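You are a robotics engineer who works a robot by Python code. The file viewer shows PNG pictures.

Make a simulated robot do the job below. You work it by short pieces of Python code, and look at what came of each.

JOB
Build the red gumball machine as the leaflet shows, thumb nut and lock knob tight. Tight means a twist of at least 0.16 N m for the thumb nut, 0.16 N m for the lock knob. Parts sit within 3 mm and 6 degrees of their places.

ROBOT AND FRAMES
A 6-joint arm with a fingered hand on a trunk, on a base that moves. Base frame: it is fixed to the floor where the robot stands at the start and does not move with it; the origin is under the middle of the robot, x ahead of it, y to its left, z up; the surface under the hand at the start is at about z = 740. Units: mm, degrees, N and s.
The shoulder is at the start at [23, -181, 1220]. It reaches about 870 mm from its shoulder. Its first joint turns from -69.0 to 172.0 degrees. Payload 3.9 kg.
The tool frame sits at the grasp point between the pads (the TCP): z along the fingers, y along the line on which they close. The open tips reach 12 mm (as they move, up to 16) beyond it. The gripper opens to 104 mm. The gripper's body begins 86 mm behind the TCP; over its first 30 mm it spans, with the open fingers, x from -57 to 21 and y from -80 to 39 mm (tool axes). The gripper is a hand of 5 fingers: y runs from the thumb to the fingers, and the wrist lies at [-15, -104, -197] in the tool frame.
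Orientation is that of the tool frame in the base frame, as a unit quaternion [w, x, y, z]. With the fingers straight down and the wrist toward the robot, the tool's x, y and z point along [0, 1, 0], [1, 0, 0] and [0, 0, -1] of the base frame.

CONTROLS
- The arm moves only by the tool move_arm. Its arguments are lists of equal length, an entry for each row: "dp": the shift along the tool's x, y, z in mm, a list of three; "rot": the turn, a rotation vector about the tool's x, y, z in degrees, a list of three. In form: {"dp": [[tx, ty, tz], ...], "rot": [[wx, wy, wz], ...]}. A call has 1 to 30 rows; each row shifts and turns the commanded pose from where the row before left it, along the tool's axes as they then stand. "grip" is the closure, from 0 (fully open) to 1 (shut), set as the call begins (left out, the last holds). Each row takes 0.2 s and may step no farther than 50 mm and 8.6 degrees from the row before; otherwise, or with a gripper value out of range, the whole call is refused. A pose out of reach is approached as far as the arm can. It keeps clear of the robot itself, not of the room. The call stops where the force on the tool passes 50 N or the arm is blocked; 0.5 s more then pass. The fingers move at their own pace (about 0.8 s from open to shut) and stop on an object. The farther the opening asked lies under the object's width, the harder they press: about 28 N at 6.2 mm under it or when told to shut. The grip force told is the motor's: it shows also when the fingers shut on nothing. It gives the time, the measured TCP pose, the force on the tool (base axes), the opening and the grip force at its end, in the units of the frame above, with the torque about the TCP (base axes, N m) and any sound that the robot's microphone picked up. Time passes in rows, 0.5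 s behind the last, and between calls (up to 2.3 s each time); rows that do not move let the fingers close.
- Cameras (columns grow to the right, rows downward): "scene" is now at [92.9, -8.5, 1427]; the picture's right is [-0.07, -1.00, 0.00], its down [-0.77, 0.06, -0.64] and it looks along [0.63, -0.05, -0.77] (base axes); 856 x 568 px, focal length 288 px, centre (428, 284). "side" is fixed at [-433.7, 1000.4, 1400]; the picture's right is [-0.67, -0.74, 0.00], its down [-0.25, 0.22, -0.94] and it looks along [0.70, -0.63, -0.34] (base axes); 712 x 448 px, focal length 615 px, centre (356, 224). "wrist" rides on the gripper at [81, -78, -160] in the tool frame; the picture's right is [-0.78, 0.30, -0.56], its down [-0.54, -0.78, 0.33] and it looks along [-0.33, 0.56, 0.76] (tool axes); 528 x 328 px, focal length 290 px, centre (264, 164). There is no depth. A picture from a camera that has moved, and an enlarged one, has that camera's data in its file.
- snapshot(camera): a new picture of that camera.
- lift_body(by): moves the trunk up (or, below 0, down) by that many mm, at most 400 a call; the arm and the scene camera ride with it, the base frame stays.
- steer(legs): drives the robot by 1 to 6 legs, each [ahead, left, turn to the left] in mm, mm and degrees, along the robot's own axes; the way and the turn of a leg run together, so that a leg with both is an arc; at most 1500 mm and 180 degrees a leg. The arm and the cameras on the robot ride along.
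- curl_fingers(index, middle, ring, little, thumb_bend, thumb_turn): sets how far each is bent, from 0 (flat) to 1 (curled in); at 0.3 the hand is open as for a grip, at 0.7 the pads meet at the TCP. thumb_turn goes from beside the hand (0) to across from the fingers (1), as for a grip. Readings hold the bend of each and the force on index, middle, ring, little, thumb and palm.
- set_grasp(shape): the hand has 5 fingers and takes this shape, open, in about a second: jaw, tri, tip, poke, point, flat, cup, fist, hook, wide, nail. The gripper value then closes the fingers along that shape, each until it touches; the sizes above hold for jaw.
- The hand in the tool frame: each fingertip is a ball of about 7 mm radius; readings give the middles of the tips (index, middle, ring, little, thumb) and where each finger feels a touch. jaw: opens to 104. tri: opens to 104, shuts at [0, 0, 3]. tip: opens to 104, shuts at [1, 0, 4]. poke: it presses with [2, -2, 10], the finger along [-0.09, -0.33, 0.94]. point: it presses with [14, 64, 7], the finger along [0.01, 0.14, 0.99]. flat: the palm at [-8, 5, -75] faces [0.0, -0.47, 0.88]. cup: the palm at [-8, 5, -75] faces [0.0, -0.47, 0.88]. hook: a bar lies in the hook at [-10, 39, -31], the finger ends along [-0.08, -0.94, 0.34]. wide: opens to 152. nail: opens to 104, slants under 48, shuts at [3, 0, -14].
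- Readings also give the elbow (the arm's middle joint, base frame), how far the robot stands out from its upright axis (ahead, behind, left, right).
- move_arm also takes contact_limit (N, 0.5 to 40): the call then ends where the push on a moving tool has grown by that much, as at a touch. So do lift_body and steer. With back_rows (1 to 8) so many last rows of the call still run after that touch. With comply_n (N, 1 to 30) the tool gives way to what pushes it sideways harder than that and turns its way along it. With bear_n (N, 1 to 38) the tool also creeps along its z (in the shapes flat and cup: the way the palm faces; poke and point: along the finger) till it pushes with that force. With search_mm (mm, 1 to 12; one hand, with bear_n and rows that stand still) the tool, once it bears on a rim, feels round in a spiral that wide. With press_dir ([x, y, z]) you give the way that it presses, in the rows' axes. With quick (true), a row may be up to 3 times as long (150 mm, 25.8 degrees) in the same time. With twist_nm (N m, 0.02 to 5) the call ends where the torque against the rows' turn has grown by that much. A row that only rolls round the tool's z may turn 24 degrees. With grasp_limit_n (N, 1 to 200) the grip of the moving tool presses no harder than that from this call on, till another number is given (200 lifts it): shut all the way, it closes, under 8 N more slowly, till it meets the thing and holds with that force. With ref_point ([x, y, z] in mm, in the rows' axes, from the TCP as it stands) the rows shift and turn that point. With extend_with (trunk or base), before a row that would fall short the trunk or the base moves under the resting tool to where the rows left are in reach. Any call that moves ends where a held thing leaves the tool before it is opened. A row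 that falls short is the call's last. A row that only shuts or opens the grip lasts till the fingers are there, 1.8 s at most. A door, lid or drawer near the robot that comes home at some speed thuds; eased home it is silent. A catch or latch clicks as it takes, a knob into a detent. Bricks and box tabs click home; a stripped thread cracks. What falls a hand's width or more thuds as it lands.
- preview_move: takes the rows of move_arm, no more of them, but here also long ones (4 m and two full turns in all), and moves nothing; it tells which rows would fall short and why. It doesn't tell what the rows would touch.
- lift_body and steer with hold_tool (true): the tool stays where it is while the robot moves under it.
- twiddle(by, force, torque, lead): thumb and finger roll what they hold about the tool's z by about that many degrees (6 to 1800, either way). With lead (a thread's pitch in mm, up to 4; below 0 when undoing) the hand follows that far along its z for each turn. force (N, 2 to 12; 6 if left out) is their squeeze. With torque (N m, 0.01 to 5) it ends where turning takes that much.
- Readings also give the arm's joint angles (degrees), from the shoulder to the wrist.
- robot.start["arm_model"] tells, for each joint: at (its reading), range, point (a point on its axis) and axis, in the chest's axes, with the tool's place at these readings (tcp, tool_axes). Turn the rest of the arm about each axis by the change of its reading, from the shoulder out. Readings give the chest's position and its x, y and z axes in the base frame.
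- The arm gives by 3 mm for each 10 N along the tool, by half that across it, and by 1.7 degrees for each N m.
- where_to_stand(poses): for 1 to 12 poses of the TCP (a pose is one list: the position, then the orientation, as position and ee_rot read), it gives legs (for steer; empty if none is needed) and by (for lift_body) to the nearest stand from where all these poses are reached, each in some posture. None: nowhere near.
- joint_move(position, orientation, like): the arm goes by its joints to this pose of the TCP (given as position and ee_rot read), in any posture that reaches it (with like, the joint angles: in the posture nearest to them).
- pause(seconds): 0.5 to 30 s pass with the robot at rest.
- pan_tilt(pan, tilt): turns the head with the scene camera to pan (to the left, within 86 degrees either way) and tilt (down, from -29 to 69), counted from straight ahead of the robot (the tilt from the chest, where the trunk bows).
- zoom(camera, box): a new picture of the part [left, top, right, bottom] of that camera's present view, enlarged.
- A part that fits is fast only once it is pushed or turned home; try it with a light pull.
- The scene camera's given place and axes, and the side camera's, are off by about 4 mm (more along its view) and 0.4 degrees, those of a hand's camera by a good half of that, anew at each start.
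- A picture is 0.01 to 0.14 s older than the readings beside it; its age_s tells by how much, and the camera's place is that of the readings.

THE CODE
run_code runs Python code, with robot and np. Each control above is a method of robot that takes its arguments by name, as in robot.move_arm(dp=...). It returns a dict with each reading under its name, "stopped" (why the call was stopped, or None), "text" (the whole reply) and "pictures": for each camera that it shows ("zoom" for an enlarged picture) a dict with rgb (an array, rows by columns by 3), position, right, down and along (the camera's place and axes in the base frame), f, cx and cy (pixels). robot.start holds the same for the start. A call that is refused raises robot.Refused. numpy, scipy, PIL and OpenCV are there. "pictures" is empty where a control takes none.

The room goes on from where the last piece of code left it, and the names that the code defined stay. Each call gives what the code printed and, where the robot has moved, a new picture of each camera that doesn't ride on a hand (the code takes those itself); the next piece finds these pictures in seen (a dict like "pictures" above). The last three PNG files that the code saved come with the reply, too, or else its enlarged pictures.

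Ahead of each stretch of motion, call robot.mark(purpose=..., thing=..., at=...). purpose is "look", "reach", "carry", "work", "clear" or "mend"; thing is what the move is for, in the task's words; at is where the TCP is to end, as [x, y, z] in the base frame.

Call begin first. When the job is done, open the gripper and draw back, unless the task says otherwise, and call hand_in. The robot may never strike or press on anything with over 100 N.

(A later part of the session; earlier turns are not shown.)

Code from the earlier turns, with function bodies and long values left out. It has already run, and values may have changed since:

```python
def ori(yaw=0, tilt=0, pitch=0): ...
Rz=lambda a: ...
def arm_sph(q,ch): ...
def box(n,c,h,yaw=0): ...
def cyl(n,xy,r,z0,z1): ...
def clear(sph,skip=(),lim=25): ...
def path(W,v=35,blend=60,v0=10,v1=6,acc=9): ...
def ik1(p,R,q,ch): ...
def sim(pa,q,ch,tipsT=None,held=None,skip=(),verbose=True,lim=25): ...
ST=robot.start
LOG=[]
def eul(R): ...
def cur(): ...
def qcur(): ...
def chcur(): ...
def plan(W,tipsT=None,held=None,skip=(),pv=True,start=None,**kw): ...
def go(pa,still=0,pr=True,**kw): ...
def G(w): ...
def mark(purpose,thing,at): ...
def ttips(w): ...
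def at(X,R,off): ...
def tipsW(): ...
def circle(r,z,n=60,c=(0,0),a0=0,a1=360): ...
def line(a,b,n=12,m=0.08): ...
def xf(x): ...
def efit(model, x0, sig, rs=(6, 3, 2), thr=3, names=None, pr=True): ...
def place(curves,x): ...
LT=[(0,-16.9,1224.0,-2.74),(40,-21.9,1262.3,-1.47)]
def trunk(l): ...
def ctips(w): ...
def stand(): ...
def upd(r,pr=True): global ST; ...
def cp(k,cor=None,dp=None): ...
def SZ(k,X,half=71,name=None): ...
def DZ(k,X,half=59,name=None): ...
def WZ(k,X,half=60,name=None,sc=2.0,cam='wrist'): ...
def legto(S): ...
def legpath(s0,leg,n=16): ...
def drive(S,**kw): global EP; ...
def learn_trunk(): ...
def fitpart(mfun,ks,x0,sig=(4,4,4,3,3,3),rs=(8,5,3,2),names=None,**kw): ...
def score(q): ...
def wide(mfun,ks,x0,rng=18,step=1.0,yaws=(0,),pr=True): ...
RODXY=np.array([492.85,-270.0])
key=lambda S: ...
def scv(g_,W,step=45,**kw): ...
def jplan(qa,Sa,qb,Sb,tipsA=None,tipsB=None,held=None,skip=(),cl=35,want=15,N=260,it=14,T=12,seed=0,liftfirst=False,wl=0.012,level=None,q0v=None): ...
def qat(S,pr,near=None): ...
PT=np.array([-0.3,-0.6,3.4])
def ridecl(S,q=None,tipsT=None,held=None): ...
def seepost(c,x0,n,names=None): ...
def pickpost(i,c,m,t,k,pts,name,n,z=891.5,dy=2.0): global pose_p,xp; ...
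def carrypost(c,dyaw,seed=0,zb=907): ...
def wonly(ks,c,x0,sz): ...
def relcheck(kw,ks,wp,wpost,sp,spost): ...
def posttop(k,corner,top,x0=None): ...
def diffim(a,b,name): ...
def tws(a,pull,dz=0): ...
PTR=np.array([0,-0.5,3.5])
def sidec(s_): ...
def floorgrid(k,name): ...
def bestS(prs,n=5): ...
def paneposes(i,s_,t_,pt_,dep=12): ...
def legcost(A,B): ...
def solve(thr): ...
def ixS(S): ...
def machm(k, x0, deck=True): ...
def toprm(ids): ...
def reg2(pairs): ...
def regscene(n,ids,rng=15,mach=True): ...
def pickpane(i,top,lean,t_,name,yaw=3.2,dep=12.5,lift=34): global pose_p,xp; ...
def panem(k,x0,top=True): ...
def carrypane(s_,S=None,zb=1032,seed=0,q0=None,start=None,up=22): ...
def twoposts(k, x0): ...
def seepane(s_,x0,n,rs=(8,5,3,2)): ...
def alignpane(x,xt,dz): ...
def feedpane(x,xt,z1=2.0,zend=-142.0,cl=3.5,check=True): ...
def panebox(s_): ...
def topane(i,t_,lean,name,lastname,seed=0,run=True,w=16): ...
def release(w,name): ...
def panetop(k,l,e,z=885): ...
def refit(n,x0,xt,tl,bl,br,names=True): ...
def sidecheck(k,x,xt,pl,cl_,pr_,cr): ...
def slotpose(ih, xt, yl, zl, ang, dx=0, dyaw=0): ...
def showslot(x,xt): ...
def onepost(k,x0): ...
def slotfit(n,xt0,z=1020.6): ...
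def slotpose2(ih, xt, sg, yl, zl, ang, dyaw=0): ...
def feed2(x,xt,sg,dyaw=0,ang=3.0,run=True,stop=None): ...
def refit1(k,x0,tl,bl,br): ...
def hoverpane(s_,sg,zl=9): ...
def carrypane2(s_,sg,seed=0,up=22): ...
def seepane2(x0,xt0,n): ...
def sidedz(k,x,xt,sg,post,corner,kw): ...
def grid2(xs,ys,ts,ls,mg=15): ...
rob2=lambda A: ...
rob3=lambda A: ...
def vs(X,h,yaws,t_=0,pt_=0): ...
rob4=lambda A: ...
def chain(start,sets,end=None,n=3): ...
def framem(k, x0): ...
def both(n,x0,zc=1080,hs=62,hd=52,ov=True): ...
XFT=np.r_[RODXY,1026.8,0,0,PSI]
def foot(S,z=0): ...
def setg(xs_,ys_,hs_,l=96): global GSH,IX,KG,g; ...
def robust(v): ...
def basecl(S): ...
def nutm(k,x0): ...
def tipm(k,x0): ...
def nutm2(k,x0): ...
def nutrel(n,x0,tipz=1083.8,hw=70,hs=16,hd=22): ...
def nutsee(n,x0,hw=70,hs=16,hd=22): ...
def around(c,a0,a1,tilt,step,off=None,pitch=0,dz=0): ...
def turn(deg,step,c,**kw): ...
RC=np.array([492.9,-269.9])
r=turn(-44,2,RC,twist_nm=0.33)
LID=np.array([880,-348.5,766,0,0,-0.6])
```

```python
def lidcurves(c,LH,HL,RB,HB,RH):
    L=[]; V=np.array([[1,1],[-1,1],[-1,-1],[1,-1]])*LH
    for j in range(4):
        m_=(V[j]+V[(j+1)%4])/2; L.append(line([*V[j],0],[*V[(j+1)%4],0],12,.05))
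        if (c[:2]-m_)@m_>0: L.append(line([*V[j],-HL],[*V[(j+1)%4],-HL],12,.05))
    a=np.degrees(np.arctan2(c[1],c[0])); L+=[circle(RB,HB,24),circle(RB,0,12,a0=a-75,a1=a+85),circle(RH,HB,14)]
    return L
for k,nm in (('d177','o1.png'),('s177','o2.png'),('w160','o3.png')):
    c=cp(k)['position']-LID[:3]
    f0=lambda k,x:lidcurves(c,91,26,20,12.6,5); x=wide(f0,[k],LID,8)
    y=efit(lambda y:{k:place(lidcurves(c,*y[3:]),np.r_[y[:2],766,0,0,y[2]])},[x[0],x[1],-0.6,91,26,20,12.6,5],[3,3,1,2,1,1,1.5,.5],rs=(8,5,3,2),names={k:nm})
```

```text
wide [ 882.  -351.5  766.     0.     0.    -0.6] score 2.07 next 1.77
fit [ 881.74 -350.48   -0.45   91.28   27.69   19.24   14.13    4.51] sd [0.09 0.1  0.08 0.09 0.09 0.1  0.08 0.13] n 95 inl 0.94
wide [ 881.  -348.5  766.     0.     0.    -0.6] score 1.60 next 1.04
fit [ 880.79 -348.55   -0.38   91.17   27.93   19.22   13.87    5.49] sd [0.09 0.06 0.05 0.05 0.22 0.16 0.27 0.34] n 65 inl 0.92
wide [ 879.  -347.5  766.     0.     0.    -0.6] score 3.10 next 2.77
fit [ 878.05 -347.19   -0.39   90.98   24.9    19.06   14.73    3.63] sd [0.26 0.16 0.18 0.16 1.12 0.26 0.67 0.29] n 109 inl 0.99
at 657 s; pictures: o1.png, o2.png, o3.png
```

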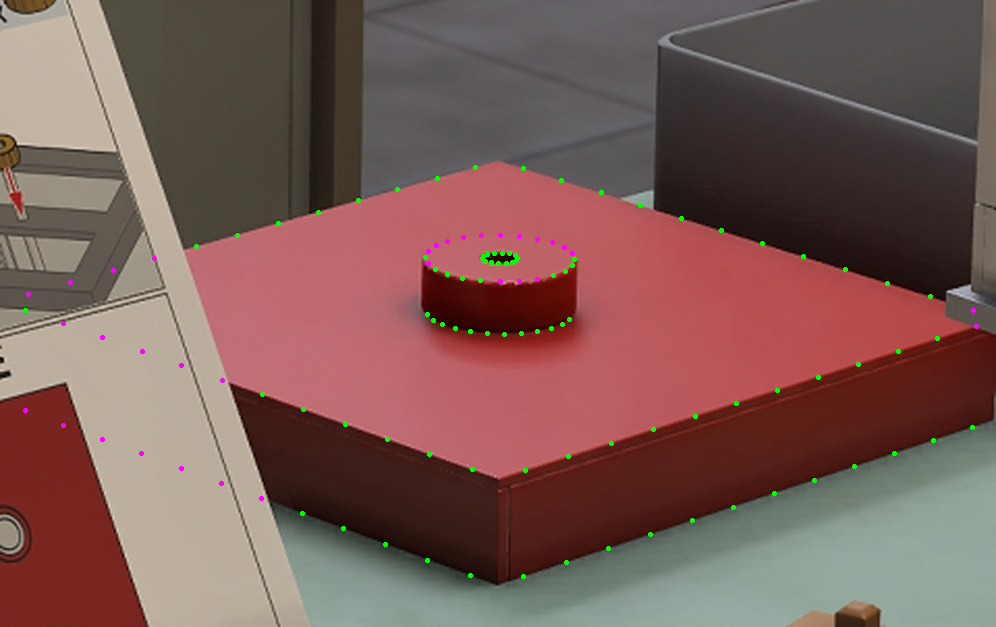

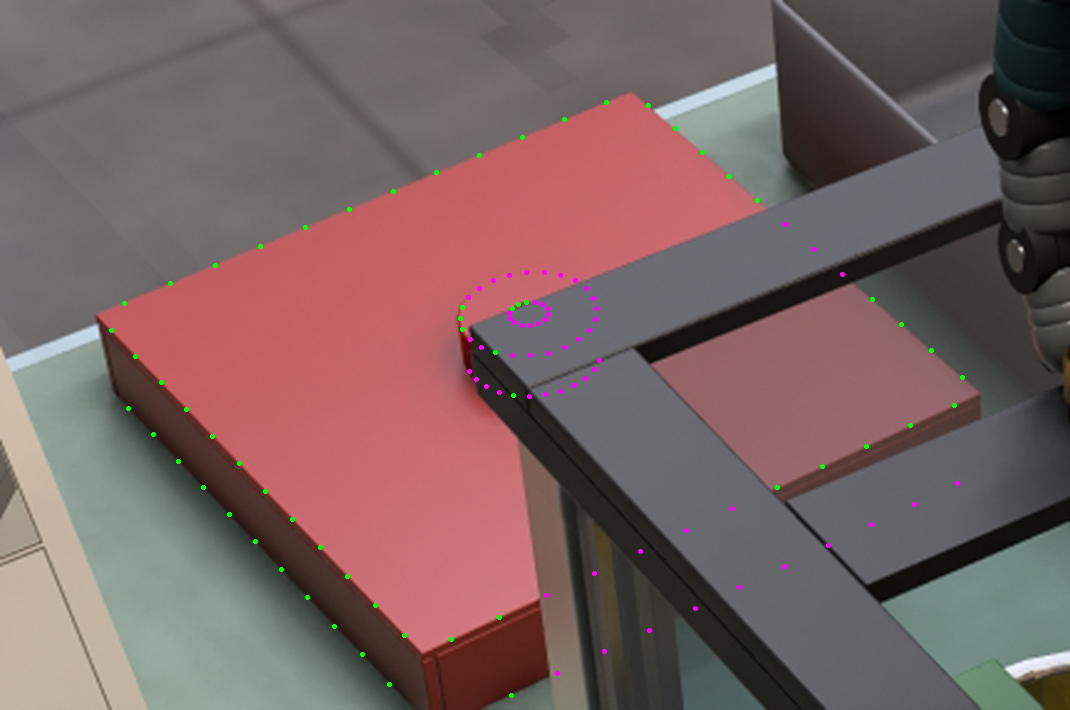

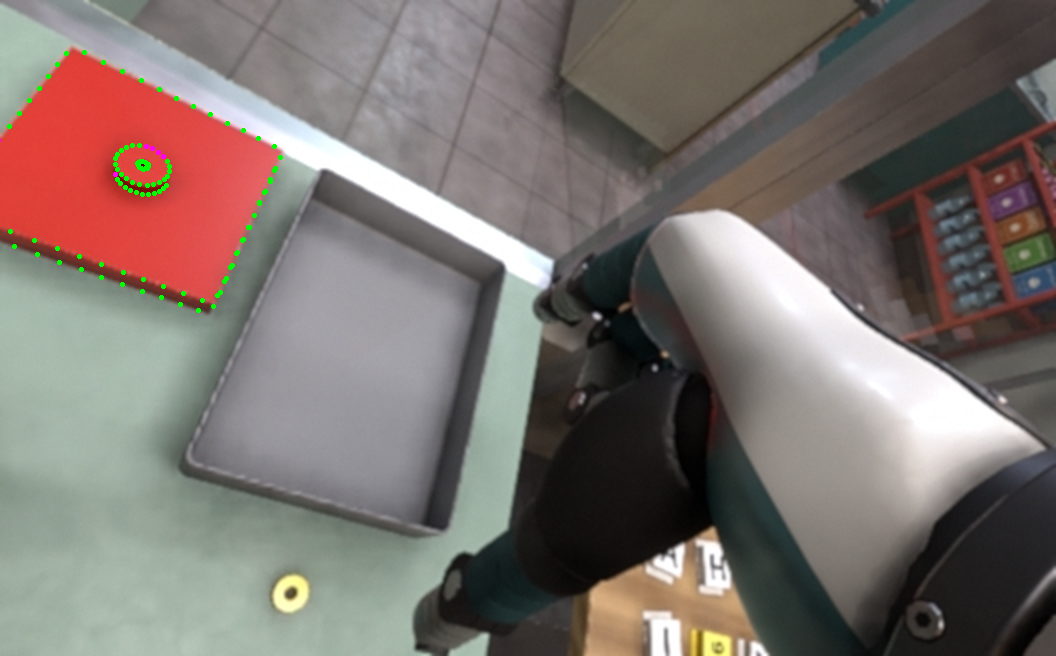

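```python
LID=np.array([879,-348,767.6,0,0,-0.4]); box('lid',[879,-348,753.8],[91,91,13.8],-0.4); cyl('lidboss',LID[:2],19.3,740,781.6)
def lidm(k,x0):
    t,R=xf(x0); return lidcurves(R.T@(cp(k)['position']-t),91.1,27.6,19.2,14,4.8)
print(sorted(LT))
LB=np.r_[LID[:2],777.5]
g=np.array([[x,y,h,l] for x in (-30,-15,0,15,30,45) for y in range(-560,-199,30) for h in range(0,91,6) for l in (-20,-60,-100,-140)],float)
bc=np.array([basecl(S).min() for S in g[::4]]).repeat(4); g=g[bc>=18]; KG=key(g); IX={k:i for i,k in enumerate(KG)}; print(len(g))
yp=[0,15,30,45]
VL=np.array([scv(g,[(at(LB+[0,0,110],R,PTR),R),(at(LB,R,PTR),R)],step=110) for R in [ori(a,0,1) for a in yp]])
for l in (-20,-60,-100,-140):
    s2=VL.max(0)*(g[:,3]==l)
    for j in np.argsort(-s2)[:5]: print(g[j],VL[:,j].round(),basecl(g[j]))
```

```text
[(np.float64(0.0), np.float64(-16.701639031055887), np.float64(1224.6999999999998), np.float64(2.7340461432486345)), (40, -21.9, 1262.3, 1.47), (np.float64(96.0), np.float64(-21.91106768638747), np.float64(1321.3999999999999), np.float64(0.28648009124091367))]
3808
[  30. -530.   78.  -20.] [23. 16.  9.  0.] [24. 88.]
[  30. -560.   78.  -20.] [15. 23. 20.  0.] [ 23. 105.]
[  15. -470.   72.  -20.] [ 8. 22. 19.  0.] [31. 72.]
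[  15. -530.   78.  -20.] [ 1. 17.  0.  0.] [ 39. 101.]
[  15. -500.   78.  -20.] [16.  8.  0.  0.] [41. 84.]
[  15. -500.   72.  -60.] [19. 28. 24.  0.] [30. 86.]
[  15. -440.   66.  -60.] [13. 28. 27.  0.] [25. 60.]
[  15. -470.   66.  -60.] [ 9. 25. 26.  0.] [24. 72.]
[  30. -560.   78.  -60.] [25. 21. 14. 15.] [ 23. 105.]
[  15. -560.   78.  -60.] [17. 25. 22.  0.] [ 38. 117.]
[  15. -530.   72. -100.] [22. 32. 28. 22.] [ 28. 100.]
[  15. -500.   66. -100.] [11. 29. 32. 18.] [22. 83.]
[  15. -410.   60. -100.] [ 7. 24. 31. 24.] [22. 51.]
[  15. -470.   66. -100.] [17. 30. 31. 26.] [24. 72.]
[  15. -440.   60. -100.] [ 4. 21. 30. 19.] [21. 59.]
[  15. -500.   66. -140.] [12. 30. 36. 31.] [22. 83.]
[  15. -560.   72. -140.] [14. 33. 34. 26.] [ 27. 113.]
[  15. -530.   66. -140.] [ 7. 24. 34. 24.] [20. 94.]
[  15. -410.   60. -140.] [ 9. 25. 33. 33.] [22. 51.]
[  15. -470.   66. -140.] [18. 32. 28. 29.] [24. 72.]
at 657 s; pictures: none, as the robot has not moved
```

```python
setg(range(-125,56,15),range(100,501,25),np.arange(-12,45,3.))
KN=np.array([504.3,258.8,755.])
yl=[10,20,30]
VP=np.array([scv(g,[(np.r_[RODXY,1150],R),(np.r_[RODXY,1068],R)],step=82) for R in [ori(a,0,1) for a in yl]])
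yk=[-40,-20,0,20,40,60,80]
VK=np.array([scv(g,[(at(KN+[0,0,100],R,PT),R),(at(KN,R,PT),R)],step=100) for R in [ori(a,0,0) for a in yk]])
ys=[-30,-15,0,15,30]
VS=np.array([scv(g,[(np.r_[RODXY,1125],R),(np.r_[RODXY,1085],R)],step=40) for R in [ori(a,0,0) for a in ys]])
sw=np.minimum(VS[:-1],VS[1:]).max(0)
los=(g[:,0]+433.7)*0.808+(g[:,1]-1000.4)*0.59
for i,a in enumerate(yl):
    s2=np.minimum(np.minimum(VP[i],VK.max(0)),sw)
    for j in np.argsort(-s2)[:4]: print(a,g[j,:3],'lid',VP[:,j].round(),'knob',VK[:,j].round(),'screw',VS[:,j].round(),'los %.0f'%los[j])
    s2=s2*(los<-170)
    for j in np.argsort(-s2)[:2]: print('  seen',a,g[j,:3],'lid',VP[:,j].round(),'knob',VK[:,j].round(),'screw',VS[:,j].round(),'los %.0f'%los[j])
```

```text
10 [-65. 350.   9.] lid [29. 12.  0.] knob [ 0.  0.  0.  0.  0.  7. 26.] screw [29. 27. 29. 29.  0.] los -86
10 [-110.  325.   15.] lid [28.  0.  0.] knob [ 0.  0.  0.  0.  7. 29.  0.] screw [25. 22. 25. 25.  0.] los -137
10 [-110.  325.   12.] lid [30.  0.  0.] knob [ 0.  0.  0.  0.  5. 25.  0.] screw [36. 33. 34. 14.  0.] los -137
10 [-50. 375.   9.] lid [28.  0.  0.] knob [ 0.  0.  0.  0.  0.  8. 24.] screw [24. 23. 27.  0.  0.] los -59
  seen 10 [-110.  250.   15.] lid [15. 21. 25.] knob [ 0.  0.  0.  0.  0. 16.  0.] screw [23. 14. 13. 20. 27.] los -181
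  seen 10 [-110.  250.   12.] lid [29. 28. 22.] knob [ 0.  0.  0.  0.  0. 14.  0.] screw [29. 32. 30. 32. 24.] los -181
20 [-65. 325.   9.] lid [28. 25. 14.] knob [ 0.  0.  0.  0.  0.  0. 22.] screw [28. 24. 26. 30. 15.] los -101
20 [-110.  300.   12.] lid [30. 26.  0.] knob [ 0.  0.  0.  0.  1. 22.  0.] screw [34. 32. 32. 30.  0.] los -152
20 [-65. 325.  12.] lid [15. 23. 20.] knob [ 0.  0.  0.  0.  0.  3. 24.] screw [ 0.  0.  9. 21. 22.] los -101
20 [-110.  300.   15.] lid [23. 27.  0.] knob [ 0.  0.  0.  0.  2. 23.  0.] screw [23. 18. 21. 27.  0.] los -152
  seen 20 [-125.  275.   18.] lid [14. 21. 23.] knob [ 3.  0.  0.  0.  8. 25.  0.] screw [12.  0.  9. 19. 25.] los -179
  seen 20 [-110.  250.   15.] lid [15. 21. 25.] knob [ 0.  0.  0.  0.  0. 16.  0.] screw [23. 14. 13. 20. 27.] los -181
30 [-65. 325.  12.] lid [15. 23. 20.] knob [ 0.  0.  0.  0.  0.  3. 24.] screw [ 0.  0.  9. 21. 22.] los -101
30 [-110.  275.   12.] lid [31. 26. 21.] knob [ 0.  0.  0.  0.  0. 19.  0.] screw [32. 31. 30. 31. 23.] los -166
30 [-125.  275.   18.] lid [14. 21. 23.] knob [ 3.  0.  0.  0.  8. 25.  0.] screw [12.  0.  9. 19. 25.] los -179
30 [-110.  275.   15.] lid [19. 24. 22.] knob [ 0.  0.  0.  0.  0. 19.  0.] screw [22. 15. 17. 23. 25.] los -166
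  seen 30 [-125.  275.   18.] lid [14. 21. 23.] knob [ 3.  0.  0.  0.  8. 25.  0.] screw [12.  0.  9. 19. 25.] los -179
  seen 30 [-110.  250.   15.] lid [15. 21. 25.] knob [ 0.  0.  0.  0.  0. 16.  0.] screw [23. 14. 13. 20. 27.] los -181
at 657 s; pictures: none, as the robot has not moved
```

```python
print(trunk(np.array([-100.,-140])))
setg(range(-10,21,10),range(-540,-399,10),np.arange(58,77,1.),-105)
yp=[15,22,29]
VL=np.array([scv(g,[(at(LB+[0,0,110],R,PTR),R),(at(LB,R,PTR),R)],step=110) for R in [ori(a,0,1) for a in yp]])
a=robust(VL[1])
for j in np.argsort(-a+100*(g[:,0]>10))[:8]: print(g[j],a[j].round(1),VL[:,j].round(),basecl(g[j]))
j=np.argsort(-a+100*(g[:,0]!=10))[:8]
for i in j: print(g[i],a[i].round(1),VL[:,i].round(),basecl(g[i]),np.min([basecl(s) for s in legpath(stand(),legto(g[i]),20)],0))
```

```text
[array([-3.71,  1.49]), array([1130.7, 1093.1]), array([5.89, 7.16])]
[  10. -480.   67. -105.] 22.8 [30. 33. 32.] [29. 80.]
[  10. -490.   68. -105.] 22.2 [30. 33. 31.] [30. 85.]
[  10. -470.   66. -105.] 21.9 [29. 34. 32.] [29. 76.]
[  10. -500.   69. -105.] 21.6 [30. 32. 31.] [30. 89.]
[  10. -490.   67. -105.] 21.3 [29. 34. 33.] [29. 84.]
[  10. -500.   68. -105.] 21.2 [29. 35. 33.] [29. 89.]
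[  10. -510.   70. -105.] 21.1 [31. 32. 30.] [31. 94.]
[  10. -520.   71. -105.] 20.6 [31. 32. 30.] [32. 99.]
[  10. -480.   67. -105.] 22.8 [30. 33. 32.] [29. 80.] [29. 80.]
[  10. -490.   68. -105.] 22.2 [30. 33. 31.] [30. 85.] [30. 85.]
[  10. -470.   66. -105.] 21.9 [29. 34. 32.] [29. 76.] [29. 76.]
[  10. -500.   69. -105.] 21.6 [30. 32. 31.] [30. 89.] [30. 89.]
[  10. -490.   67. -105.] 21.3 [29. 34. 33.] [29. 84.] [29. 84.]
[  10. -500.   68. -105.] 21.2 [29. 35. 33.] [29. 89.] [29. 89.]
[  10. -510.   70. -105.] 21.1 [31. 32. 30.] [31. 94.] [31. 94.]
[  10. -520.   71. -105.] 20.6 [31. 32. 30.] [32. 99.] [32. 99.]
at 657 s; pictures: none, as the robot has not moved
```

```python
SLD=np.array([10,-478,66.8,-105.]); RL=ori(22,0,1); pL=at(LB,RL,PTR)
p0,R0=cur(); up=(p0+[0,0,66],R0); qa=sim(path([cur(),up]),qcur(),chcur())['q']; qb=qat(SLD,(pL+[0,0,100],RL)); print(qb)
print(legpath(stand(),legto(SLD),7).round())
res=[jplan(qa,stand(),qb,SLD,tipsA=ttips(40),tipsB=ctips(60),cl=45,seed=s,N=220,it=14) for s in range(3)]
```

```text
rows 4 err 0.0 dq 2 |q6| 69 self 189 marg [ 82.  80.  48. 103.  38. 150.] end [ 22.  61.  96.  61. -77.  22.] {'arm': {}}
[ 41.  60.  58.  37. -69.  17.]
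[[ -67.  163.    8.   96.]
 [-101.   56.   17.   96.]
 [-117.  -55.   27.   96.]
 [-113. -168.   37.   96.]
 [ -90. -278.   47.   96.]
 [ -49. -382.   57.   96.]
 [  10. -478.   67.   96.]]
jplan pen 0.0 margin 28 clear 67 ride 71 len 357 qv [ 40.  65.  63.  63. -79.  -0.] via [ 481. -447. 1134.] [-14.  11.  -1.]
jplan pen 0.0 margin 25 clear 58 ride 68 len 354 qv [ 35.  66.  66.  64. -77.   0.] via [ 477. -449. 1128.] [-13.   9.  -1.]
jplan pen 0.0 margin 27 clear 62 ride 67 len 353 qv [ 35.  65.  64.  60. -71.   4.] via [ 492. -466. 1124.] [-19.   9.   3.]
at 657 s; pictures: none, as the robot has not moved
```

```python
W1,qv,W2=res[0]; print(np.array([np.r_[w[0],eul(w[1])] for w in W2]).round()[[0,5,11]])
pa=plan([(p0+[0,0,70],R0,14)]+W1[2:],tipsT=ttips(40),skip=('frametop','nuton'),v=30)
print(pa[0].round())
o=sim(pa,qcur(),chcur(),verbose=False); cl=ridecl(np.r_[SLD[:3],96],q=o['q'],tipsT=ctips(104))
release(40,'thumb nut'); mark('clear','thumb nut',pa[0][-1])
pa=path([cur(),(cur()[0]+[0,0,70],cur()[1],14)]+W1[2:],v=30); go(pa)
DZ('d178',[*RODXY,1036],half=20,name='b.png'); SZ('s178',[*RODXY,1036],half=14,name='c.png')
```

```text
[[ 813. -321.  891.   45.    9.   -6.]
 [ 845. -334.  889.   34.    6.   -4.]
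 [ 880. -347.  881.   22.    0.    1.]]
rows 10 err 0.0 dq 6 |q6| 69 self 189 marg [ 82.  80.  49. 102.  33. 151.] end [ 43.  63.  60.  60. -80.  -2.] {'arm': {}, 'hand': {'rod': 5.3}}
preview: every row is in reach
fingertips at the last pose, as now bent (base frame): [[481.0, -450.0, 1132.0], [459.0, -469.0, 1191.0], [451.0, -485.0, 1195.0], [447.0, -497.0, 1198.0], [446.0, -447.0, 1133.0]]
[[ 494. -270. 1038.]
 [ 494. -270. 1052.]
 [ 494. -270. 1076.]
 [ 495. -274. 1105.]
 [ 496. -302. 1112.]
 [ 495. -331. 1118.]
 [ 493. -360. 1125.]
 [ 489. -390. 1130.]
 [ 486. -417. 1133.]
 [ 483. -436. 1134.]
 [ 481. -447. 1134.]]
ride {}
t 658.5 p [ 492.6 -269.6 1039.3] ytp [-5.5 10.7 -0.6] F [0.2, 0.0, -0.4] M [0.03, -0.01, 0.06] w 41.4 ff [0.0, 0.1, 0.1, 0.0, 0.0, 0.1]  {'mean force': [-0.6, -0.72, -0.63]}
t 661.1 p [ 481.3 -447.1 1132.9] ytp [-13.8  11.4  -1.1] F [-0.3, -0.6, -1.1] M [0.01, 0.0, 0.01] w 40.7 ff [0.0, 0.0, 0.0, 0.0, 0.1, 0.0]
at 661 s; pictures: scene, side, b.png, c.png
```

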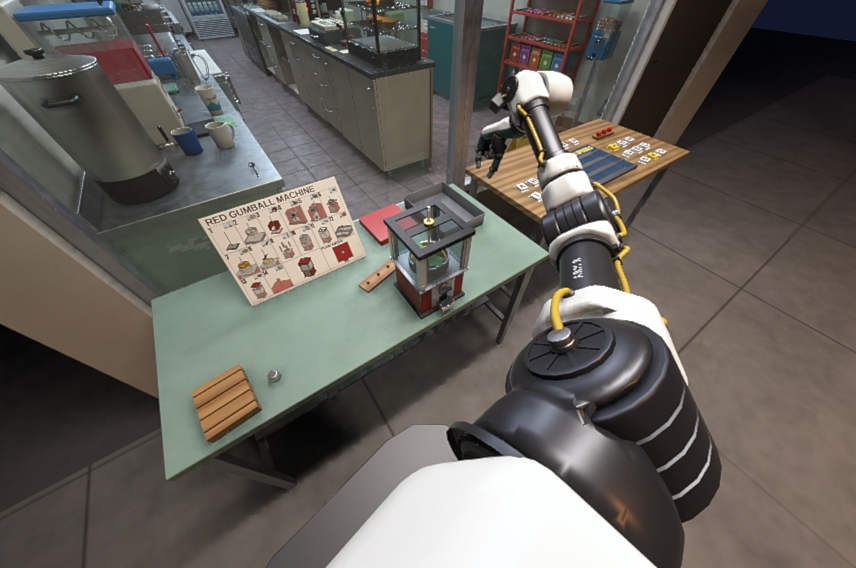

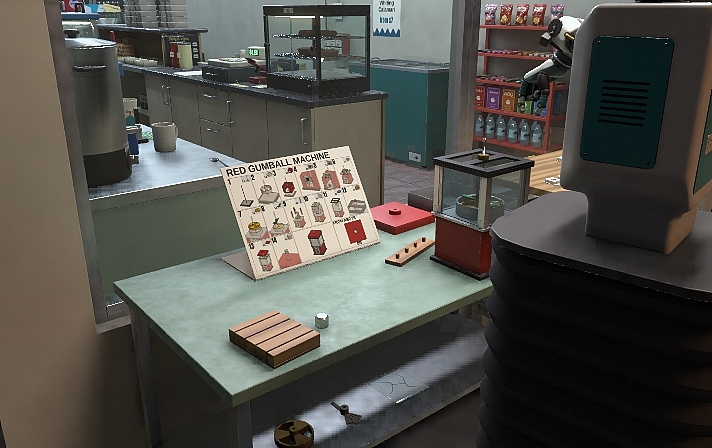

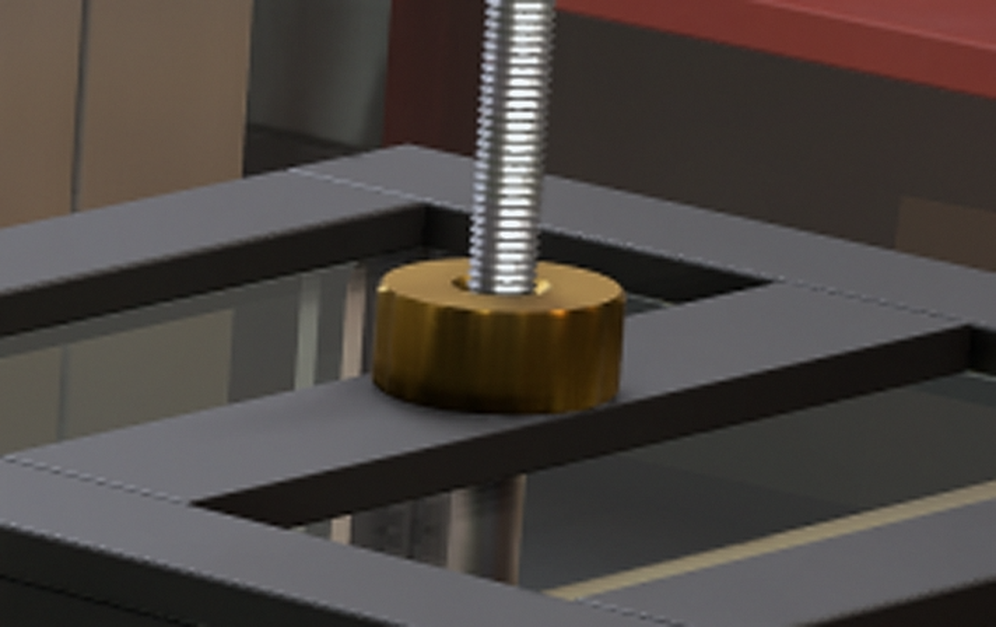

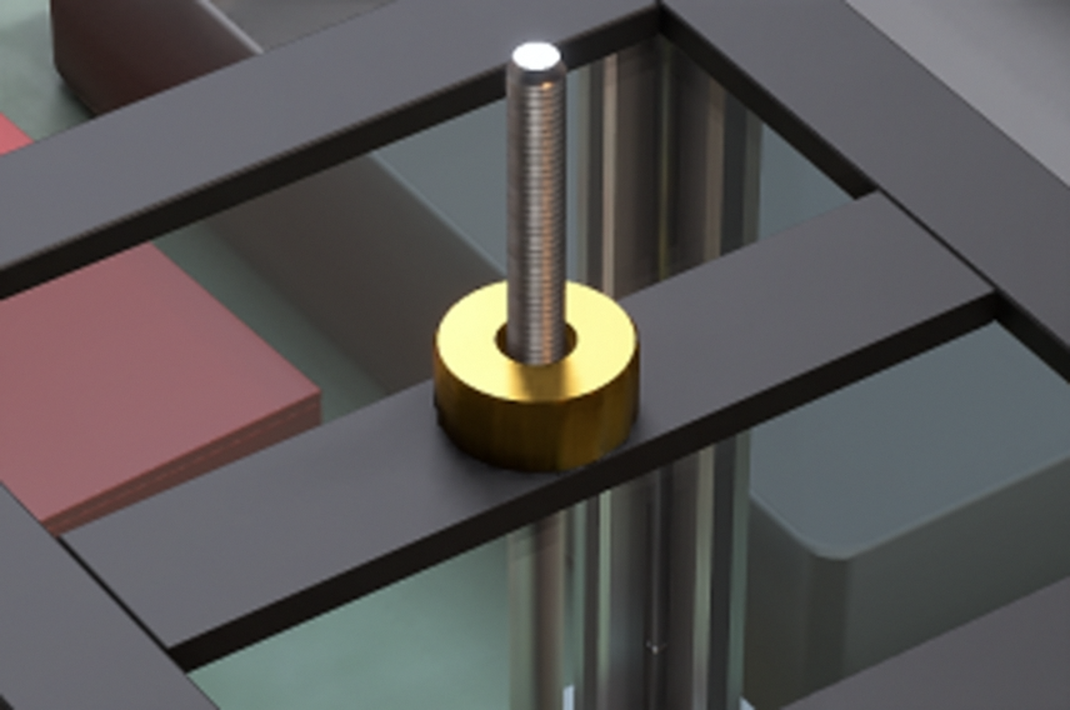

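```python
mark('reach','red lid',pL)
upd(robot.set_grasp(shape='tri'))
if ridecl(np.r_[SLD[:3],96])>40: drive(SLD)
SZ('s179',[*RODXY,1020],half=90); x=wide(framem,['s179'],XFT+[-1,-.5,1,0,0,0],22); x=fitpart(framem,['s179'],x,(3,3,1,.05,.05,1),rs=(4,3,2,2),names={'s179':'o1.png'}); print(x-XFT)
SZ('s179l',LID[:3],half=50); xl=wide(lidm,['s179l'],LID,25); xl=fitpart(lidm,['s179l'],xl,(3,3,.05,.05,.05,1),rs=(4,3,2,2),names={'s179l':'o2.png'}); print(xl-LID)
```

```text
t 662.0 p [ 481.5 -446.7 1132.7] ytp [-13.8  11.3  -1.2] F [-0.3, -0.2, 0.3] M [0.0, -0.02, 0.0] w 92.5 ff [0.0, 0.1, 0.1, 0.1, 0.1, 0.1]  
ride {}
t 668.2 p [ 822.4 -336.  1132.9] ytp [44.4 11.3 -1. ] F [0.0, -0.1, 0.7] M [-0.02, 0.04, 0.02] w 96.5 ff [0.1, 0.0, 0.0, 0.0, 0.0, 0.1]  {'cut short': 'leg 1'}
stand [  15.3 -482.1   66.    96. ]
wide [ 496.85 -278.5  1027.8     0.      0.     -3.5 ] score 2.87 next 2.22
fit [ 496.41 -278.85 1028.39   -0.     -0.03   -4.12] sd [0.3  0.13 0.4  0.05 0.08 0.06] n 120 inl 0.87
[ 3.56 -8.85  1.59 -0.   -0.03 -0.62]
wide [ 882.  -361.   767.6    0.     0.    -0.4] score 2.89 next 1.46
fit [ 882.34 -361.37  767.6    -0.     -0.01   -1.23] sd [0.08 0.05 0.05 0.04 0.04 0.06] n 106 inl 0.80
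[  3.34 -13.37  -0.    -0.    -0.01  -0.83]
at 670 s; pictures: scene, side, o1.png, o2.png
```

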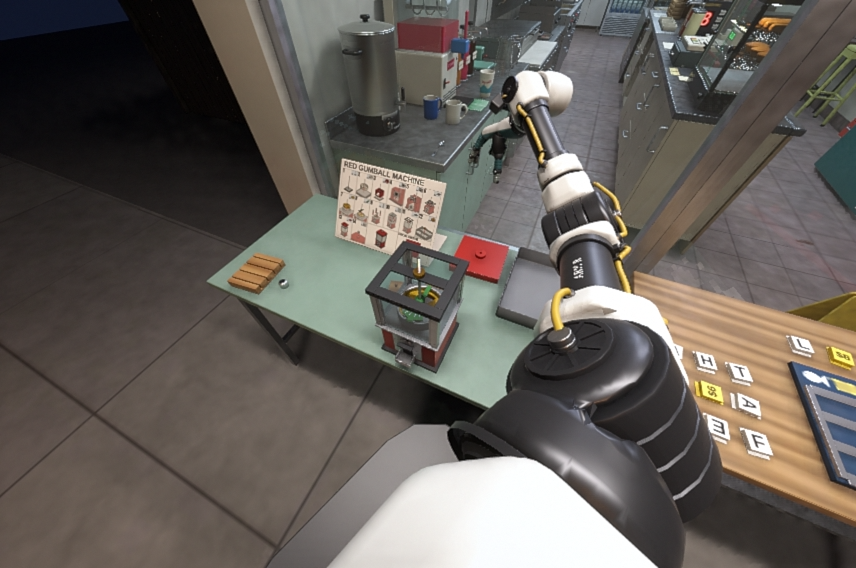

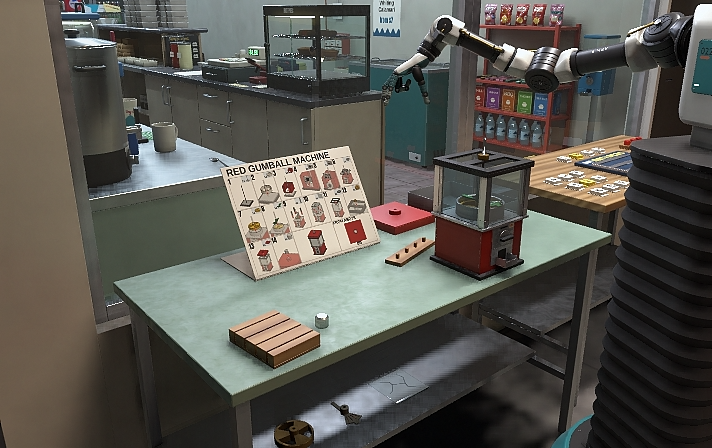

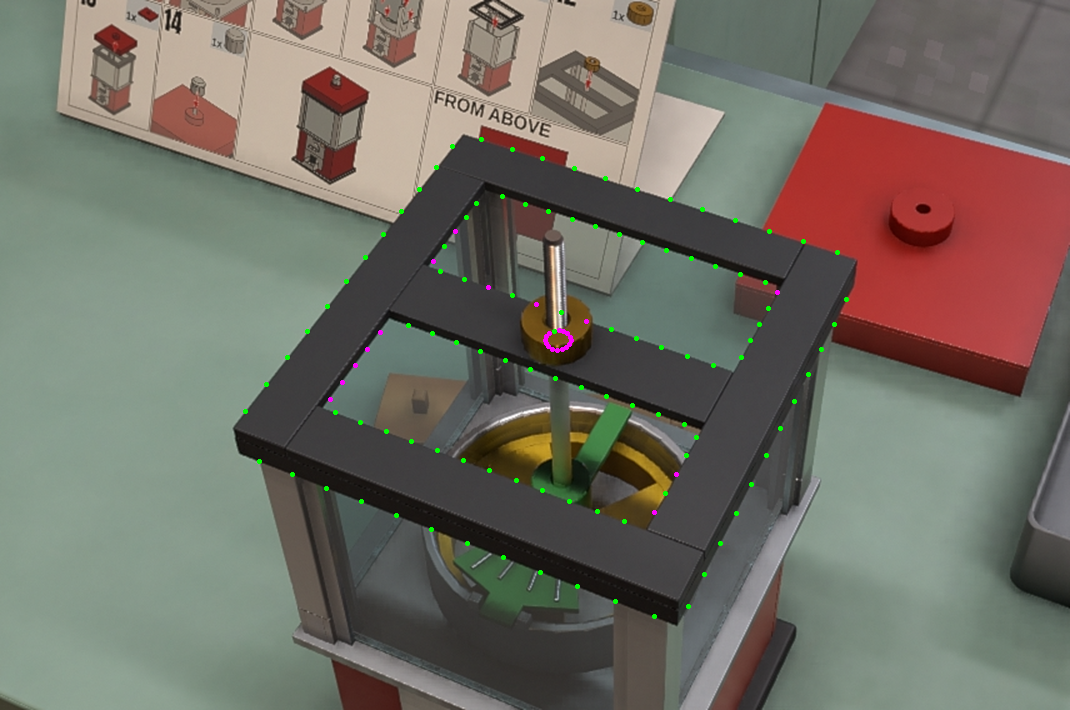

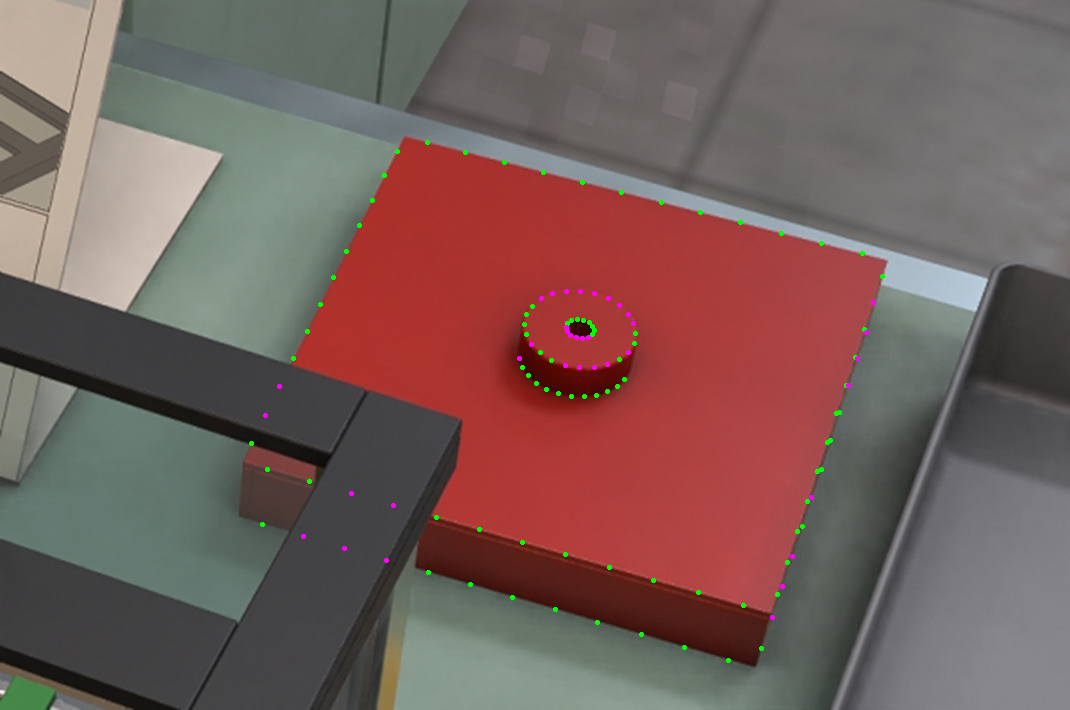

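```python
print(ST['text'][-900:]); print([ (r['time_s'],r['cut short']) for r in LOG if 'cut short' in r])
reg2([(x+[1.0,0.5,0,0,0,0],XFT),(xl,LID)]); print(stand(),cur()[0],basecl(stand()))
DZ('d179',[330,-560,740],half=80,name='a.png')
```

```text
time_s: 668.2
position: [811.6, -348.3, 1132.9]
ee_rot: [-0.094, 0.397, 0.912, 0.031]
force: [0.0, -0.1, 0.7]
moment: [-0.02, 0.04, 0.02]
width: 96.5
finger_force: 0.0
shape: tri
bend: [0.31, 0.3, 0.95, 0.96, 0.34, 0.97]
finger forces: [0.1, 0.0, 0.0, 0.0, 0.0, 0.1]
fingertips: [[9.9, 58.2, 3.2], [-9.0, 59.0, 4.2], [-25.1, -6.8, -55.6], [-36.9, -7.9, -62.4], [0.0, -59.8, 1.9]]
joint angles: [42.1, 63.6, 0.0, 60.9, 60.7, -79.9, -1.5]
elbow: [490.6, -559.3, 1228.7]
trunk travel left (down, up): [-421.0, 36.0]
robot x, y, heading: [1.4, -475.8, 64.7]
stands out: [528.0, 293.0, 284.0, 760.0]
chest position: [-9.4, -498.0, 1320.4]
chest axes: [[0.429, 0.9033, -0.0047], [-0.9033, 0.429, 0.002], [0.0038, 0.0034, 1.0]]
head pan, tilt: [-44.9, 50.0]
cut short: leg 1
[(247.2, 'leg 1'), (668.2, 'leg 1')]
res [[0.1, -0.0], [-0.1, 0.0]]
frame mended by [-4.  10.9] 0.75 deg
[  13.58 -480.08   66.77   96.  ] [ 818.65 -323.42 1132.9 ] [25. 77.]
at 673 s; pictures: a.png
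```

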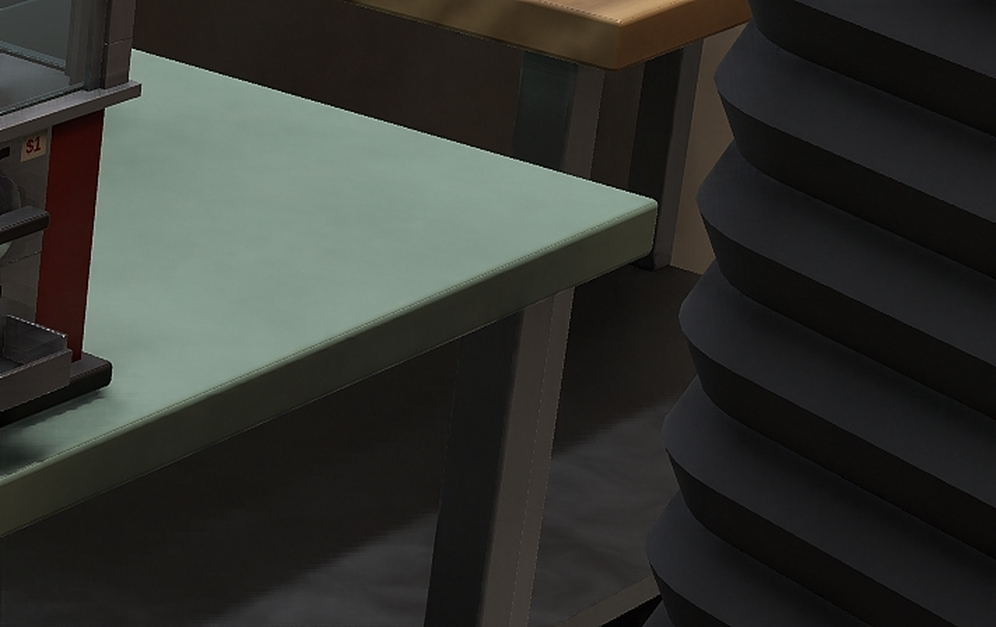

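```python
r=upd(robot.lift_body(by=-200)); learn_trunk(); print(stand(),qcur(),ST['stands out'],ST['chest position'])
SZ('s180',[*RODXY,1020],half=130); x=wide(framem,['s180'],XFT+[-1,-.5,1,0,0,0],12); x=fitpart(framem,['s180'],x,(3,3,2,.05,.05,1),rs=(4,3,2,2),names={'s180':'o1.png'}); print(x-XFT)
WZ('w180',LID[:3],half=200); xl=wide(lidm,['w180'],LID,15); xl=fitpart(lidm,['w180'],xl,(3,3,2,.05,.05,1),rs=(4,3,2,2),names={'w180':'o2.png'}); print(xl-LID)
```

```text
t 677.5 p [ 819.2 -323.3  935.2] ytp [45.1 11.3 -1. ] F [0.3, 1.4, -0.3] M [0.0, 0.02, 0.01] w 96.5 ff [0.0, 0.1, 0.1, 0.1, 0.0, 0.0]  
[[-104.0, 14.6, 1117.2, 8.4], [0.0, -16.7, 1224.7, 2.7], [40.0, -21.9, 1262.3, 1.5], [96.0, -21.9, 1321.4, 0.3]]
[  13.48 -479.99   66.77 -104.  ] [ 25.9  81.   71.7  83.8 -67.2   6. ] [528.0, 292.0, 284.0, 760.0] [7.8, -465.1, 1117.2]
wide [ 492.85 -269.5  1027.8     0.      0.     -3.5 ] score 2.70 next 2.12
fit [ 491.94 -270.46 1028.56   -0.01   -0.08   -3.41] sd [0.32 0.09 0.25 0.05 0.07 0.07] n 115 inl 0.87
[-0.91 -0.46  1.76 -0.01 -0.08  0.09]
wide [ 879.  -347.   767.6    0.     0.    -0.4] score 2.42 next 1.69
fit [ 879.79 -347.32  765.86   -0.     -0.01   -0.38] sd [0.15 0.13 0.41 0.05 0.05 0.11] n 79 inl 0.89
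[ 0.79  0.68 -1.74 -0.   -0.01  0.02]
at 679 s; pictures: scene, side, o1.png, o2.png
```

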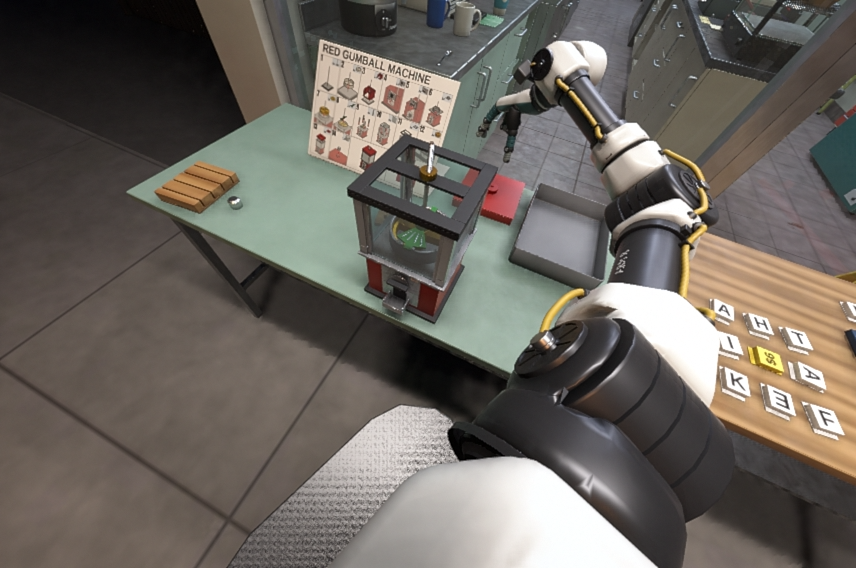

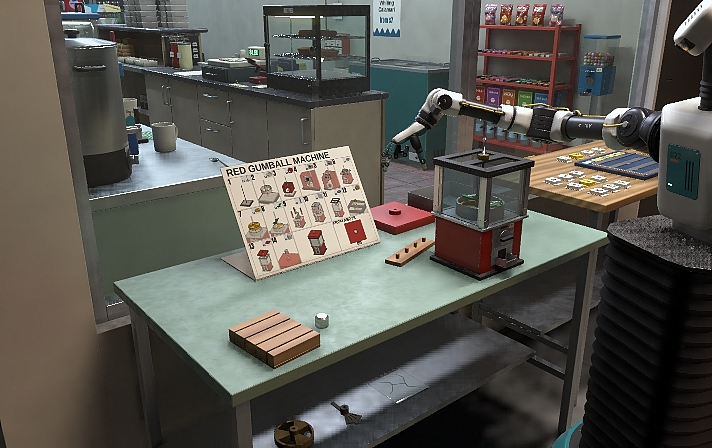

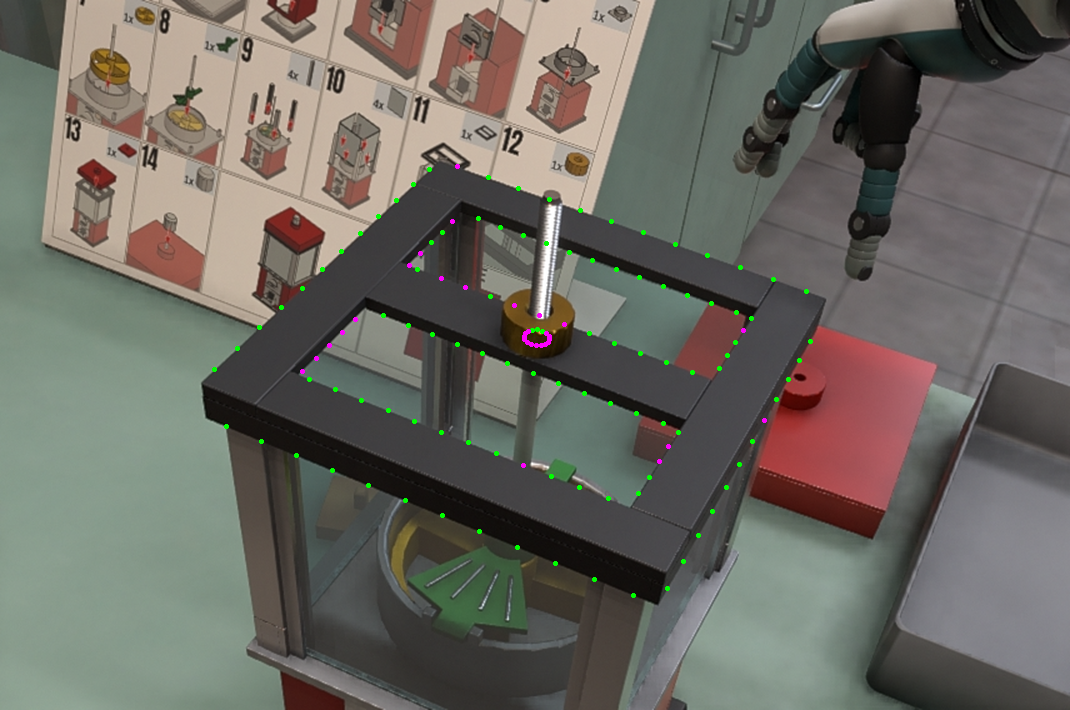

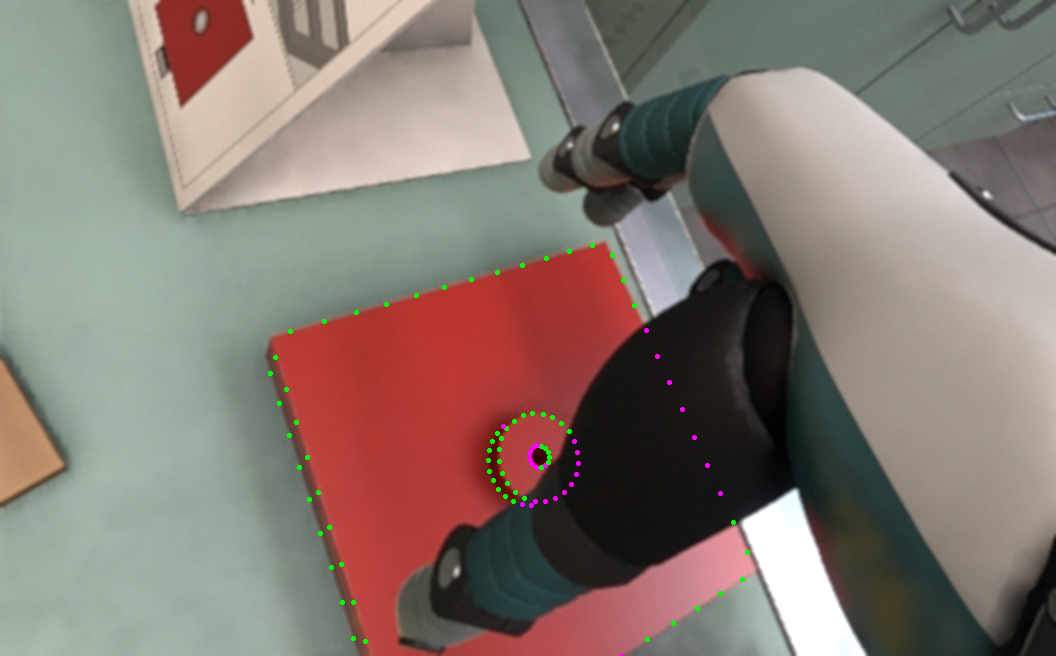

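```python
LB=np.r_[879.5,-347.6,777.5]
for a in (5,10,15,20,25,30):
    R=ori(a,0,1); o_=[]
    for h in (0,60,120):
        q,e=ik1(at(LB+[0,0,h],R,PTR),R,qcur(),chcur()); o_.append((float(score(q[None])[0][0].round()),round(e,1)))
    print(a,o_,q.round(),clear(arm_sph(q,chcur())[0],lim=120))
RL=ori(17,0,1); pL=at(LB,RL,PTR)
pa=plan([(pL+[0,0,85],ori(22,2,1),80),(pL+[0,0,34],RL)],tipsT=ctips(58),skip=('lid','lidboss'))
```

```text
5 [(41.0, np.float64(0.0)), (37.0, np.float64(0.0)), (34.0, np.float64(0.0))] [ 45.  59.  63.  25. -79.  35.] {'body': 118.1, 'deck': 106.5, 'deckpeg3': 98.6, 'cpostFR': 99.9, 'cpostBR': 40.0, 'cpaneR': 56.0, 'cpaneB': 57.7, 'cpaneF': 118.0, 'frametop': 33.7}
10 [(40.0, np.float64(0.0)), (35.0, np.float64(0.0)), (32.0, np.float64(0.0))] [ 43.  61.  64.  30. -77.  31.] {'deck': 116.1, 'deckpeg3': 108.9, 'cpostFR': 107.5, 'cpostBR': 49.0, 'cpaneR': 65.4, 'cpaneB': 66.4, 'frametop': 42.4}
15 [(38.0, np.float64(0.0)), (33.0, np.float64(0.0)), (30.0, np.float64(0.0))] [ 41.  63.  64.  35. -75.  27.] {'deckpeg3': 118.6, 'cpostFR': 113.5, 'cpostBR': 57.1, 'cpaneR': 74.1, 'cpaneB': 74.9, 'frametop': 50.4}
20 [(37.0, np.float64(0.0)), (31.0, np.float64(0.0)), (28.0, np.float64(0.0))] [ 40.  64.  64.  40. -73.  22.] {'cpostFR': 118.3, 'cpostBR': 64.9, 'cpaneR': 82.0, 'cpaneB': 82.9, 'frametop': 58.0}
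25 [(36.0, np.float64(0.0)), (30.0, np.float64(0.0)), (27.0, np.float64(0.0))] [ 40.  65.  63.  44. -71.  16.] {'cpostBR': 72.0, 'cpaneR': 88.6, 'cpaneB': 90.1, 'frametop': 65.0}
30 [(35.0, np.float64(0.0)), (29.0, np.float64(0.0)), (26.0, np.float64(0.0))] [ 41.  66.  62.  48. -71.  10.] {'cpostBR': 78.2, 'cpaneR': 93.9, 'cpaneB': 96.2, 'frametop': 71.0}
rows 8 err 0.0 dq 10 |q6| 63 self 210 marg [ 93.  68.  58.  83.  46. 145.] end [ 33.  60.  60.  36. -63.  27.] {'arm': {}, 'hand': {}}
preview: every row is in reach
fingertips at the last pose, as now bent (base frame): [[925.0, -351.0, 811.0], [931.0, -368.0, 810.0], [870.0, -401.0, 868.0], [872.0, -413.0, 874.0], [813.0, -390.0, 809.0]]
at 681 s; pictures: scene, side
```

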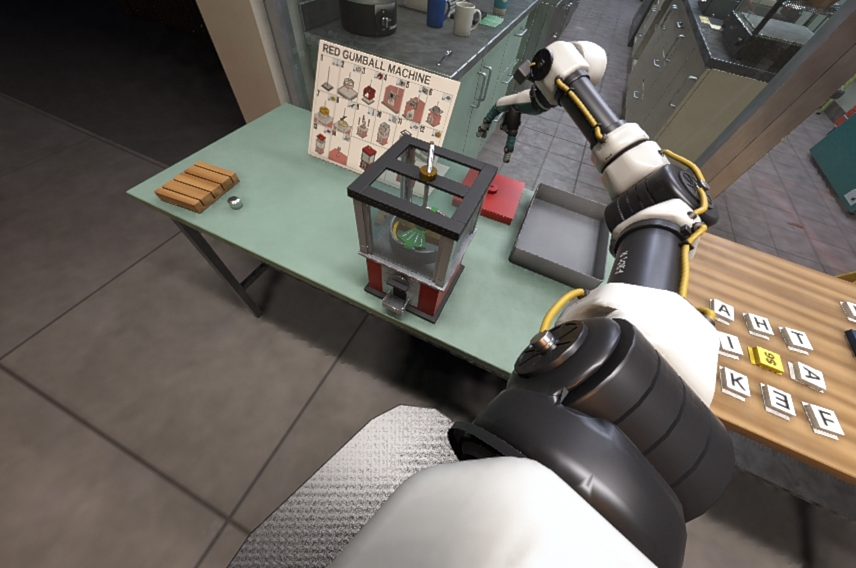

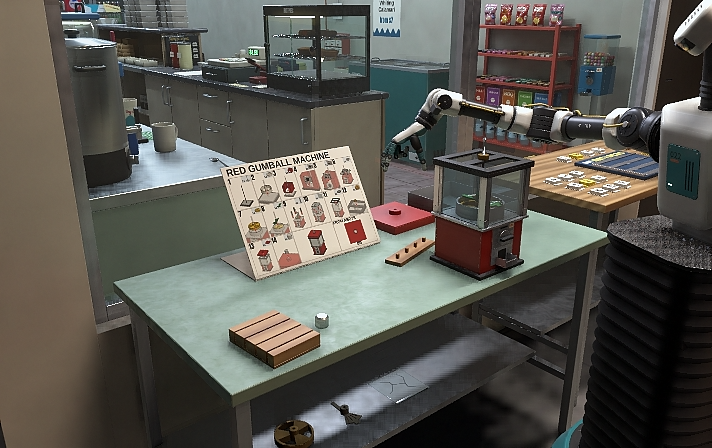

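```python
RL=ori(15,0,1); pL=at(LB,RL,PTR); mark('reach','red lid',pL)
go(path([cur(),(pL+[0,0,85],ori(20,2,1),80),(pL+[0,0,34],RL)],v=30),grip=G(56))
WZ('w181',LID[:3],half=200); xl=wide(lidm,['w181'],LID,8); xl=fitpart(lidm,['w181'],xl,(3,3,2,.05,.05,1),rs=(4,3,2,2),names={'w181':'o2.png'}); print(xl-LID)
print(tipsW().round(1)); DZ('d181',LID[:3]+[0,0,20],half=30,name='a.png')
```

```text
t 684.0 p [ 879.6 -346.7  812.7] ytp [15.2  0.2  0.8] F [0.2, 0.0, -0.3] M [0.01, 0.04, 0.01] w 55.2 ff [0.0, 0.0, 0.0, 0.1, 0.1, 0.0]  
wide [ 881.  -348.   767.6    0.     0.    -0.4] score 2.14 next 1.17
fit [ 880.92 -348.38  767.04   -0.01    0.01   -0.5 ] sd [0.12 0.08 0.22 0.05 0.05 0.1 ] n 74 inl 0.81
[ 1.92 -0.38 -0.56 -0.01  0.01 -0.1 ]
[[ 911.  -328.6  808.6]
 [ 915.7 -344.9  809.5]
 [ 878.9 -373.1  867.2]
 [ 880.5 -384.8  874.4]
 [ 844.4 -356.3  809.4]]
at 684 s; pictures: scene, side, o2.png, a.png
```

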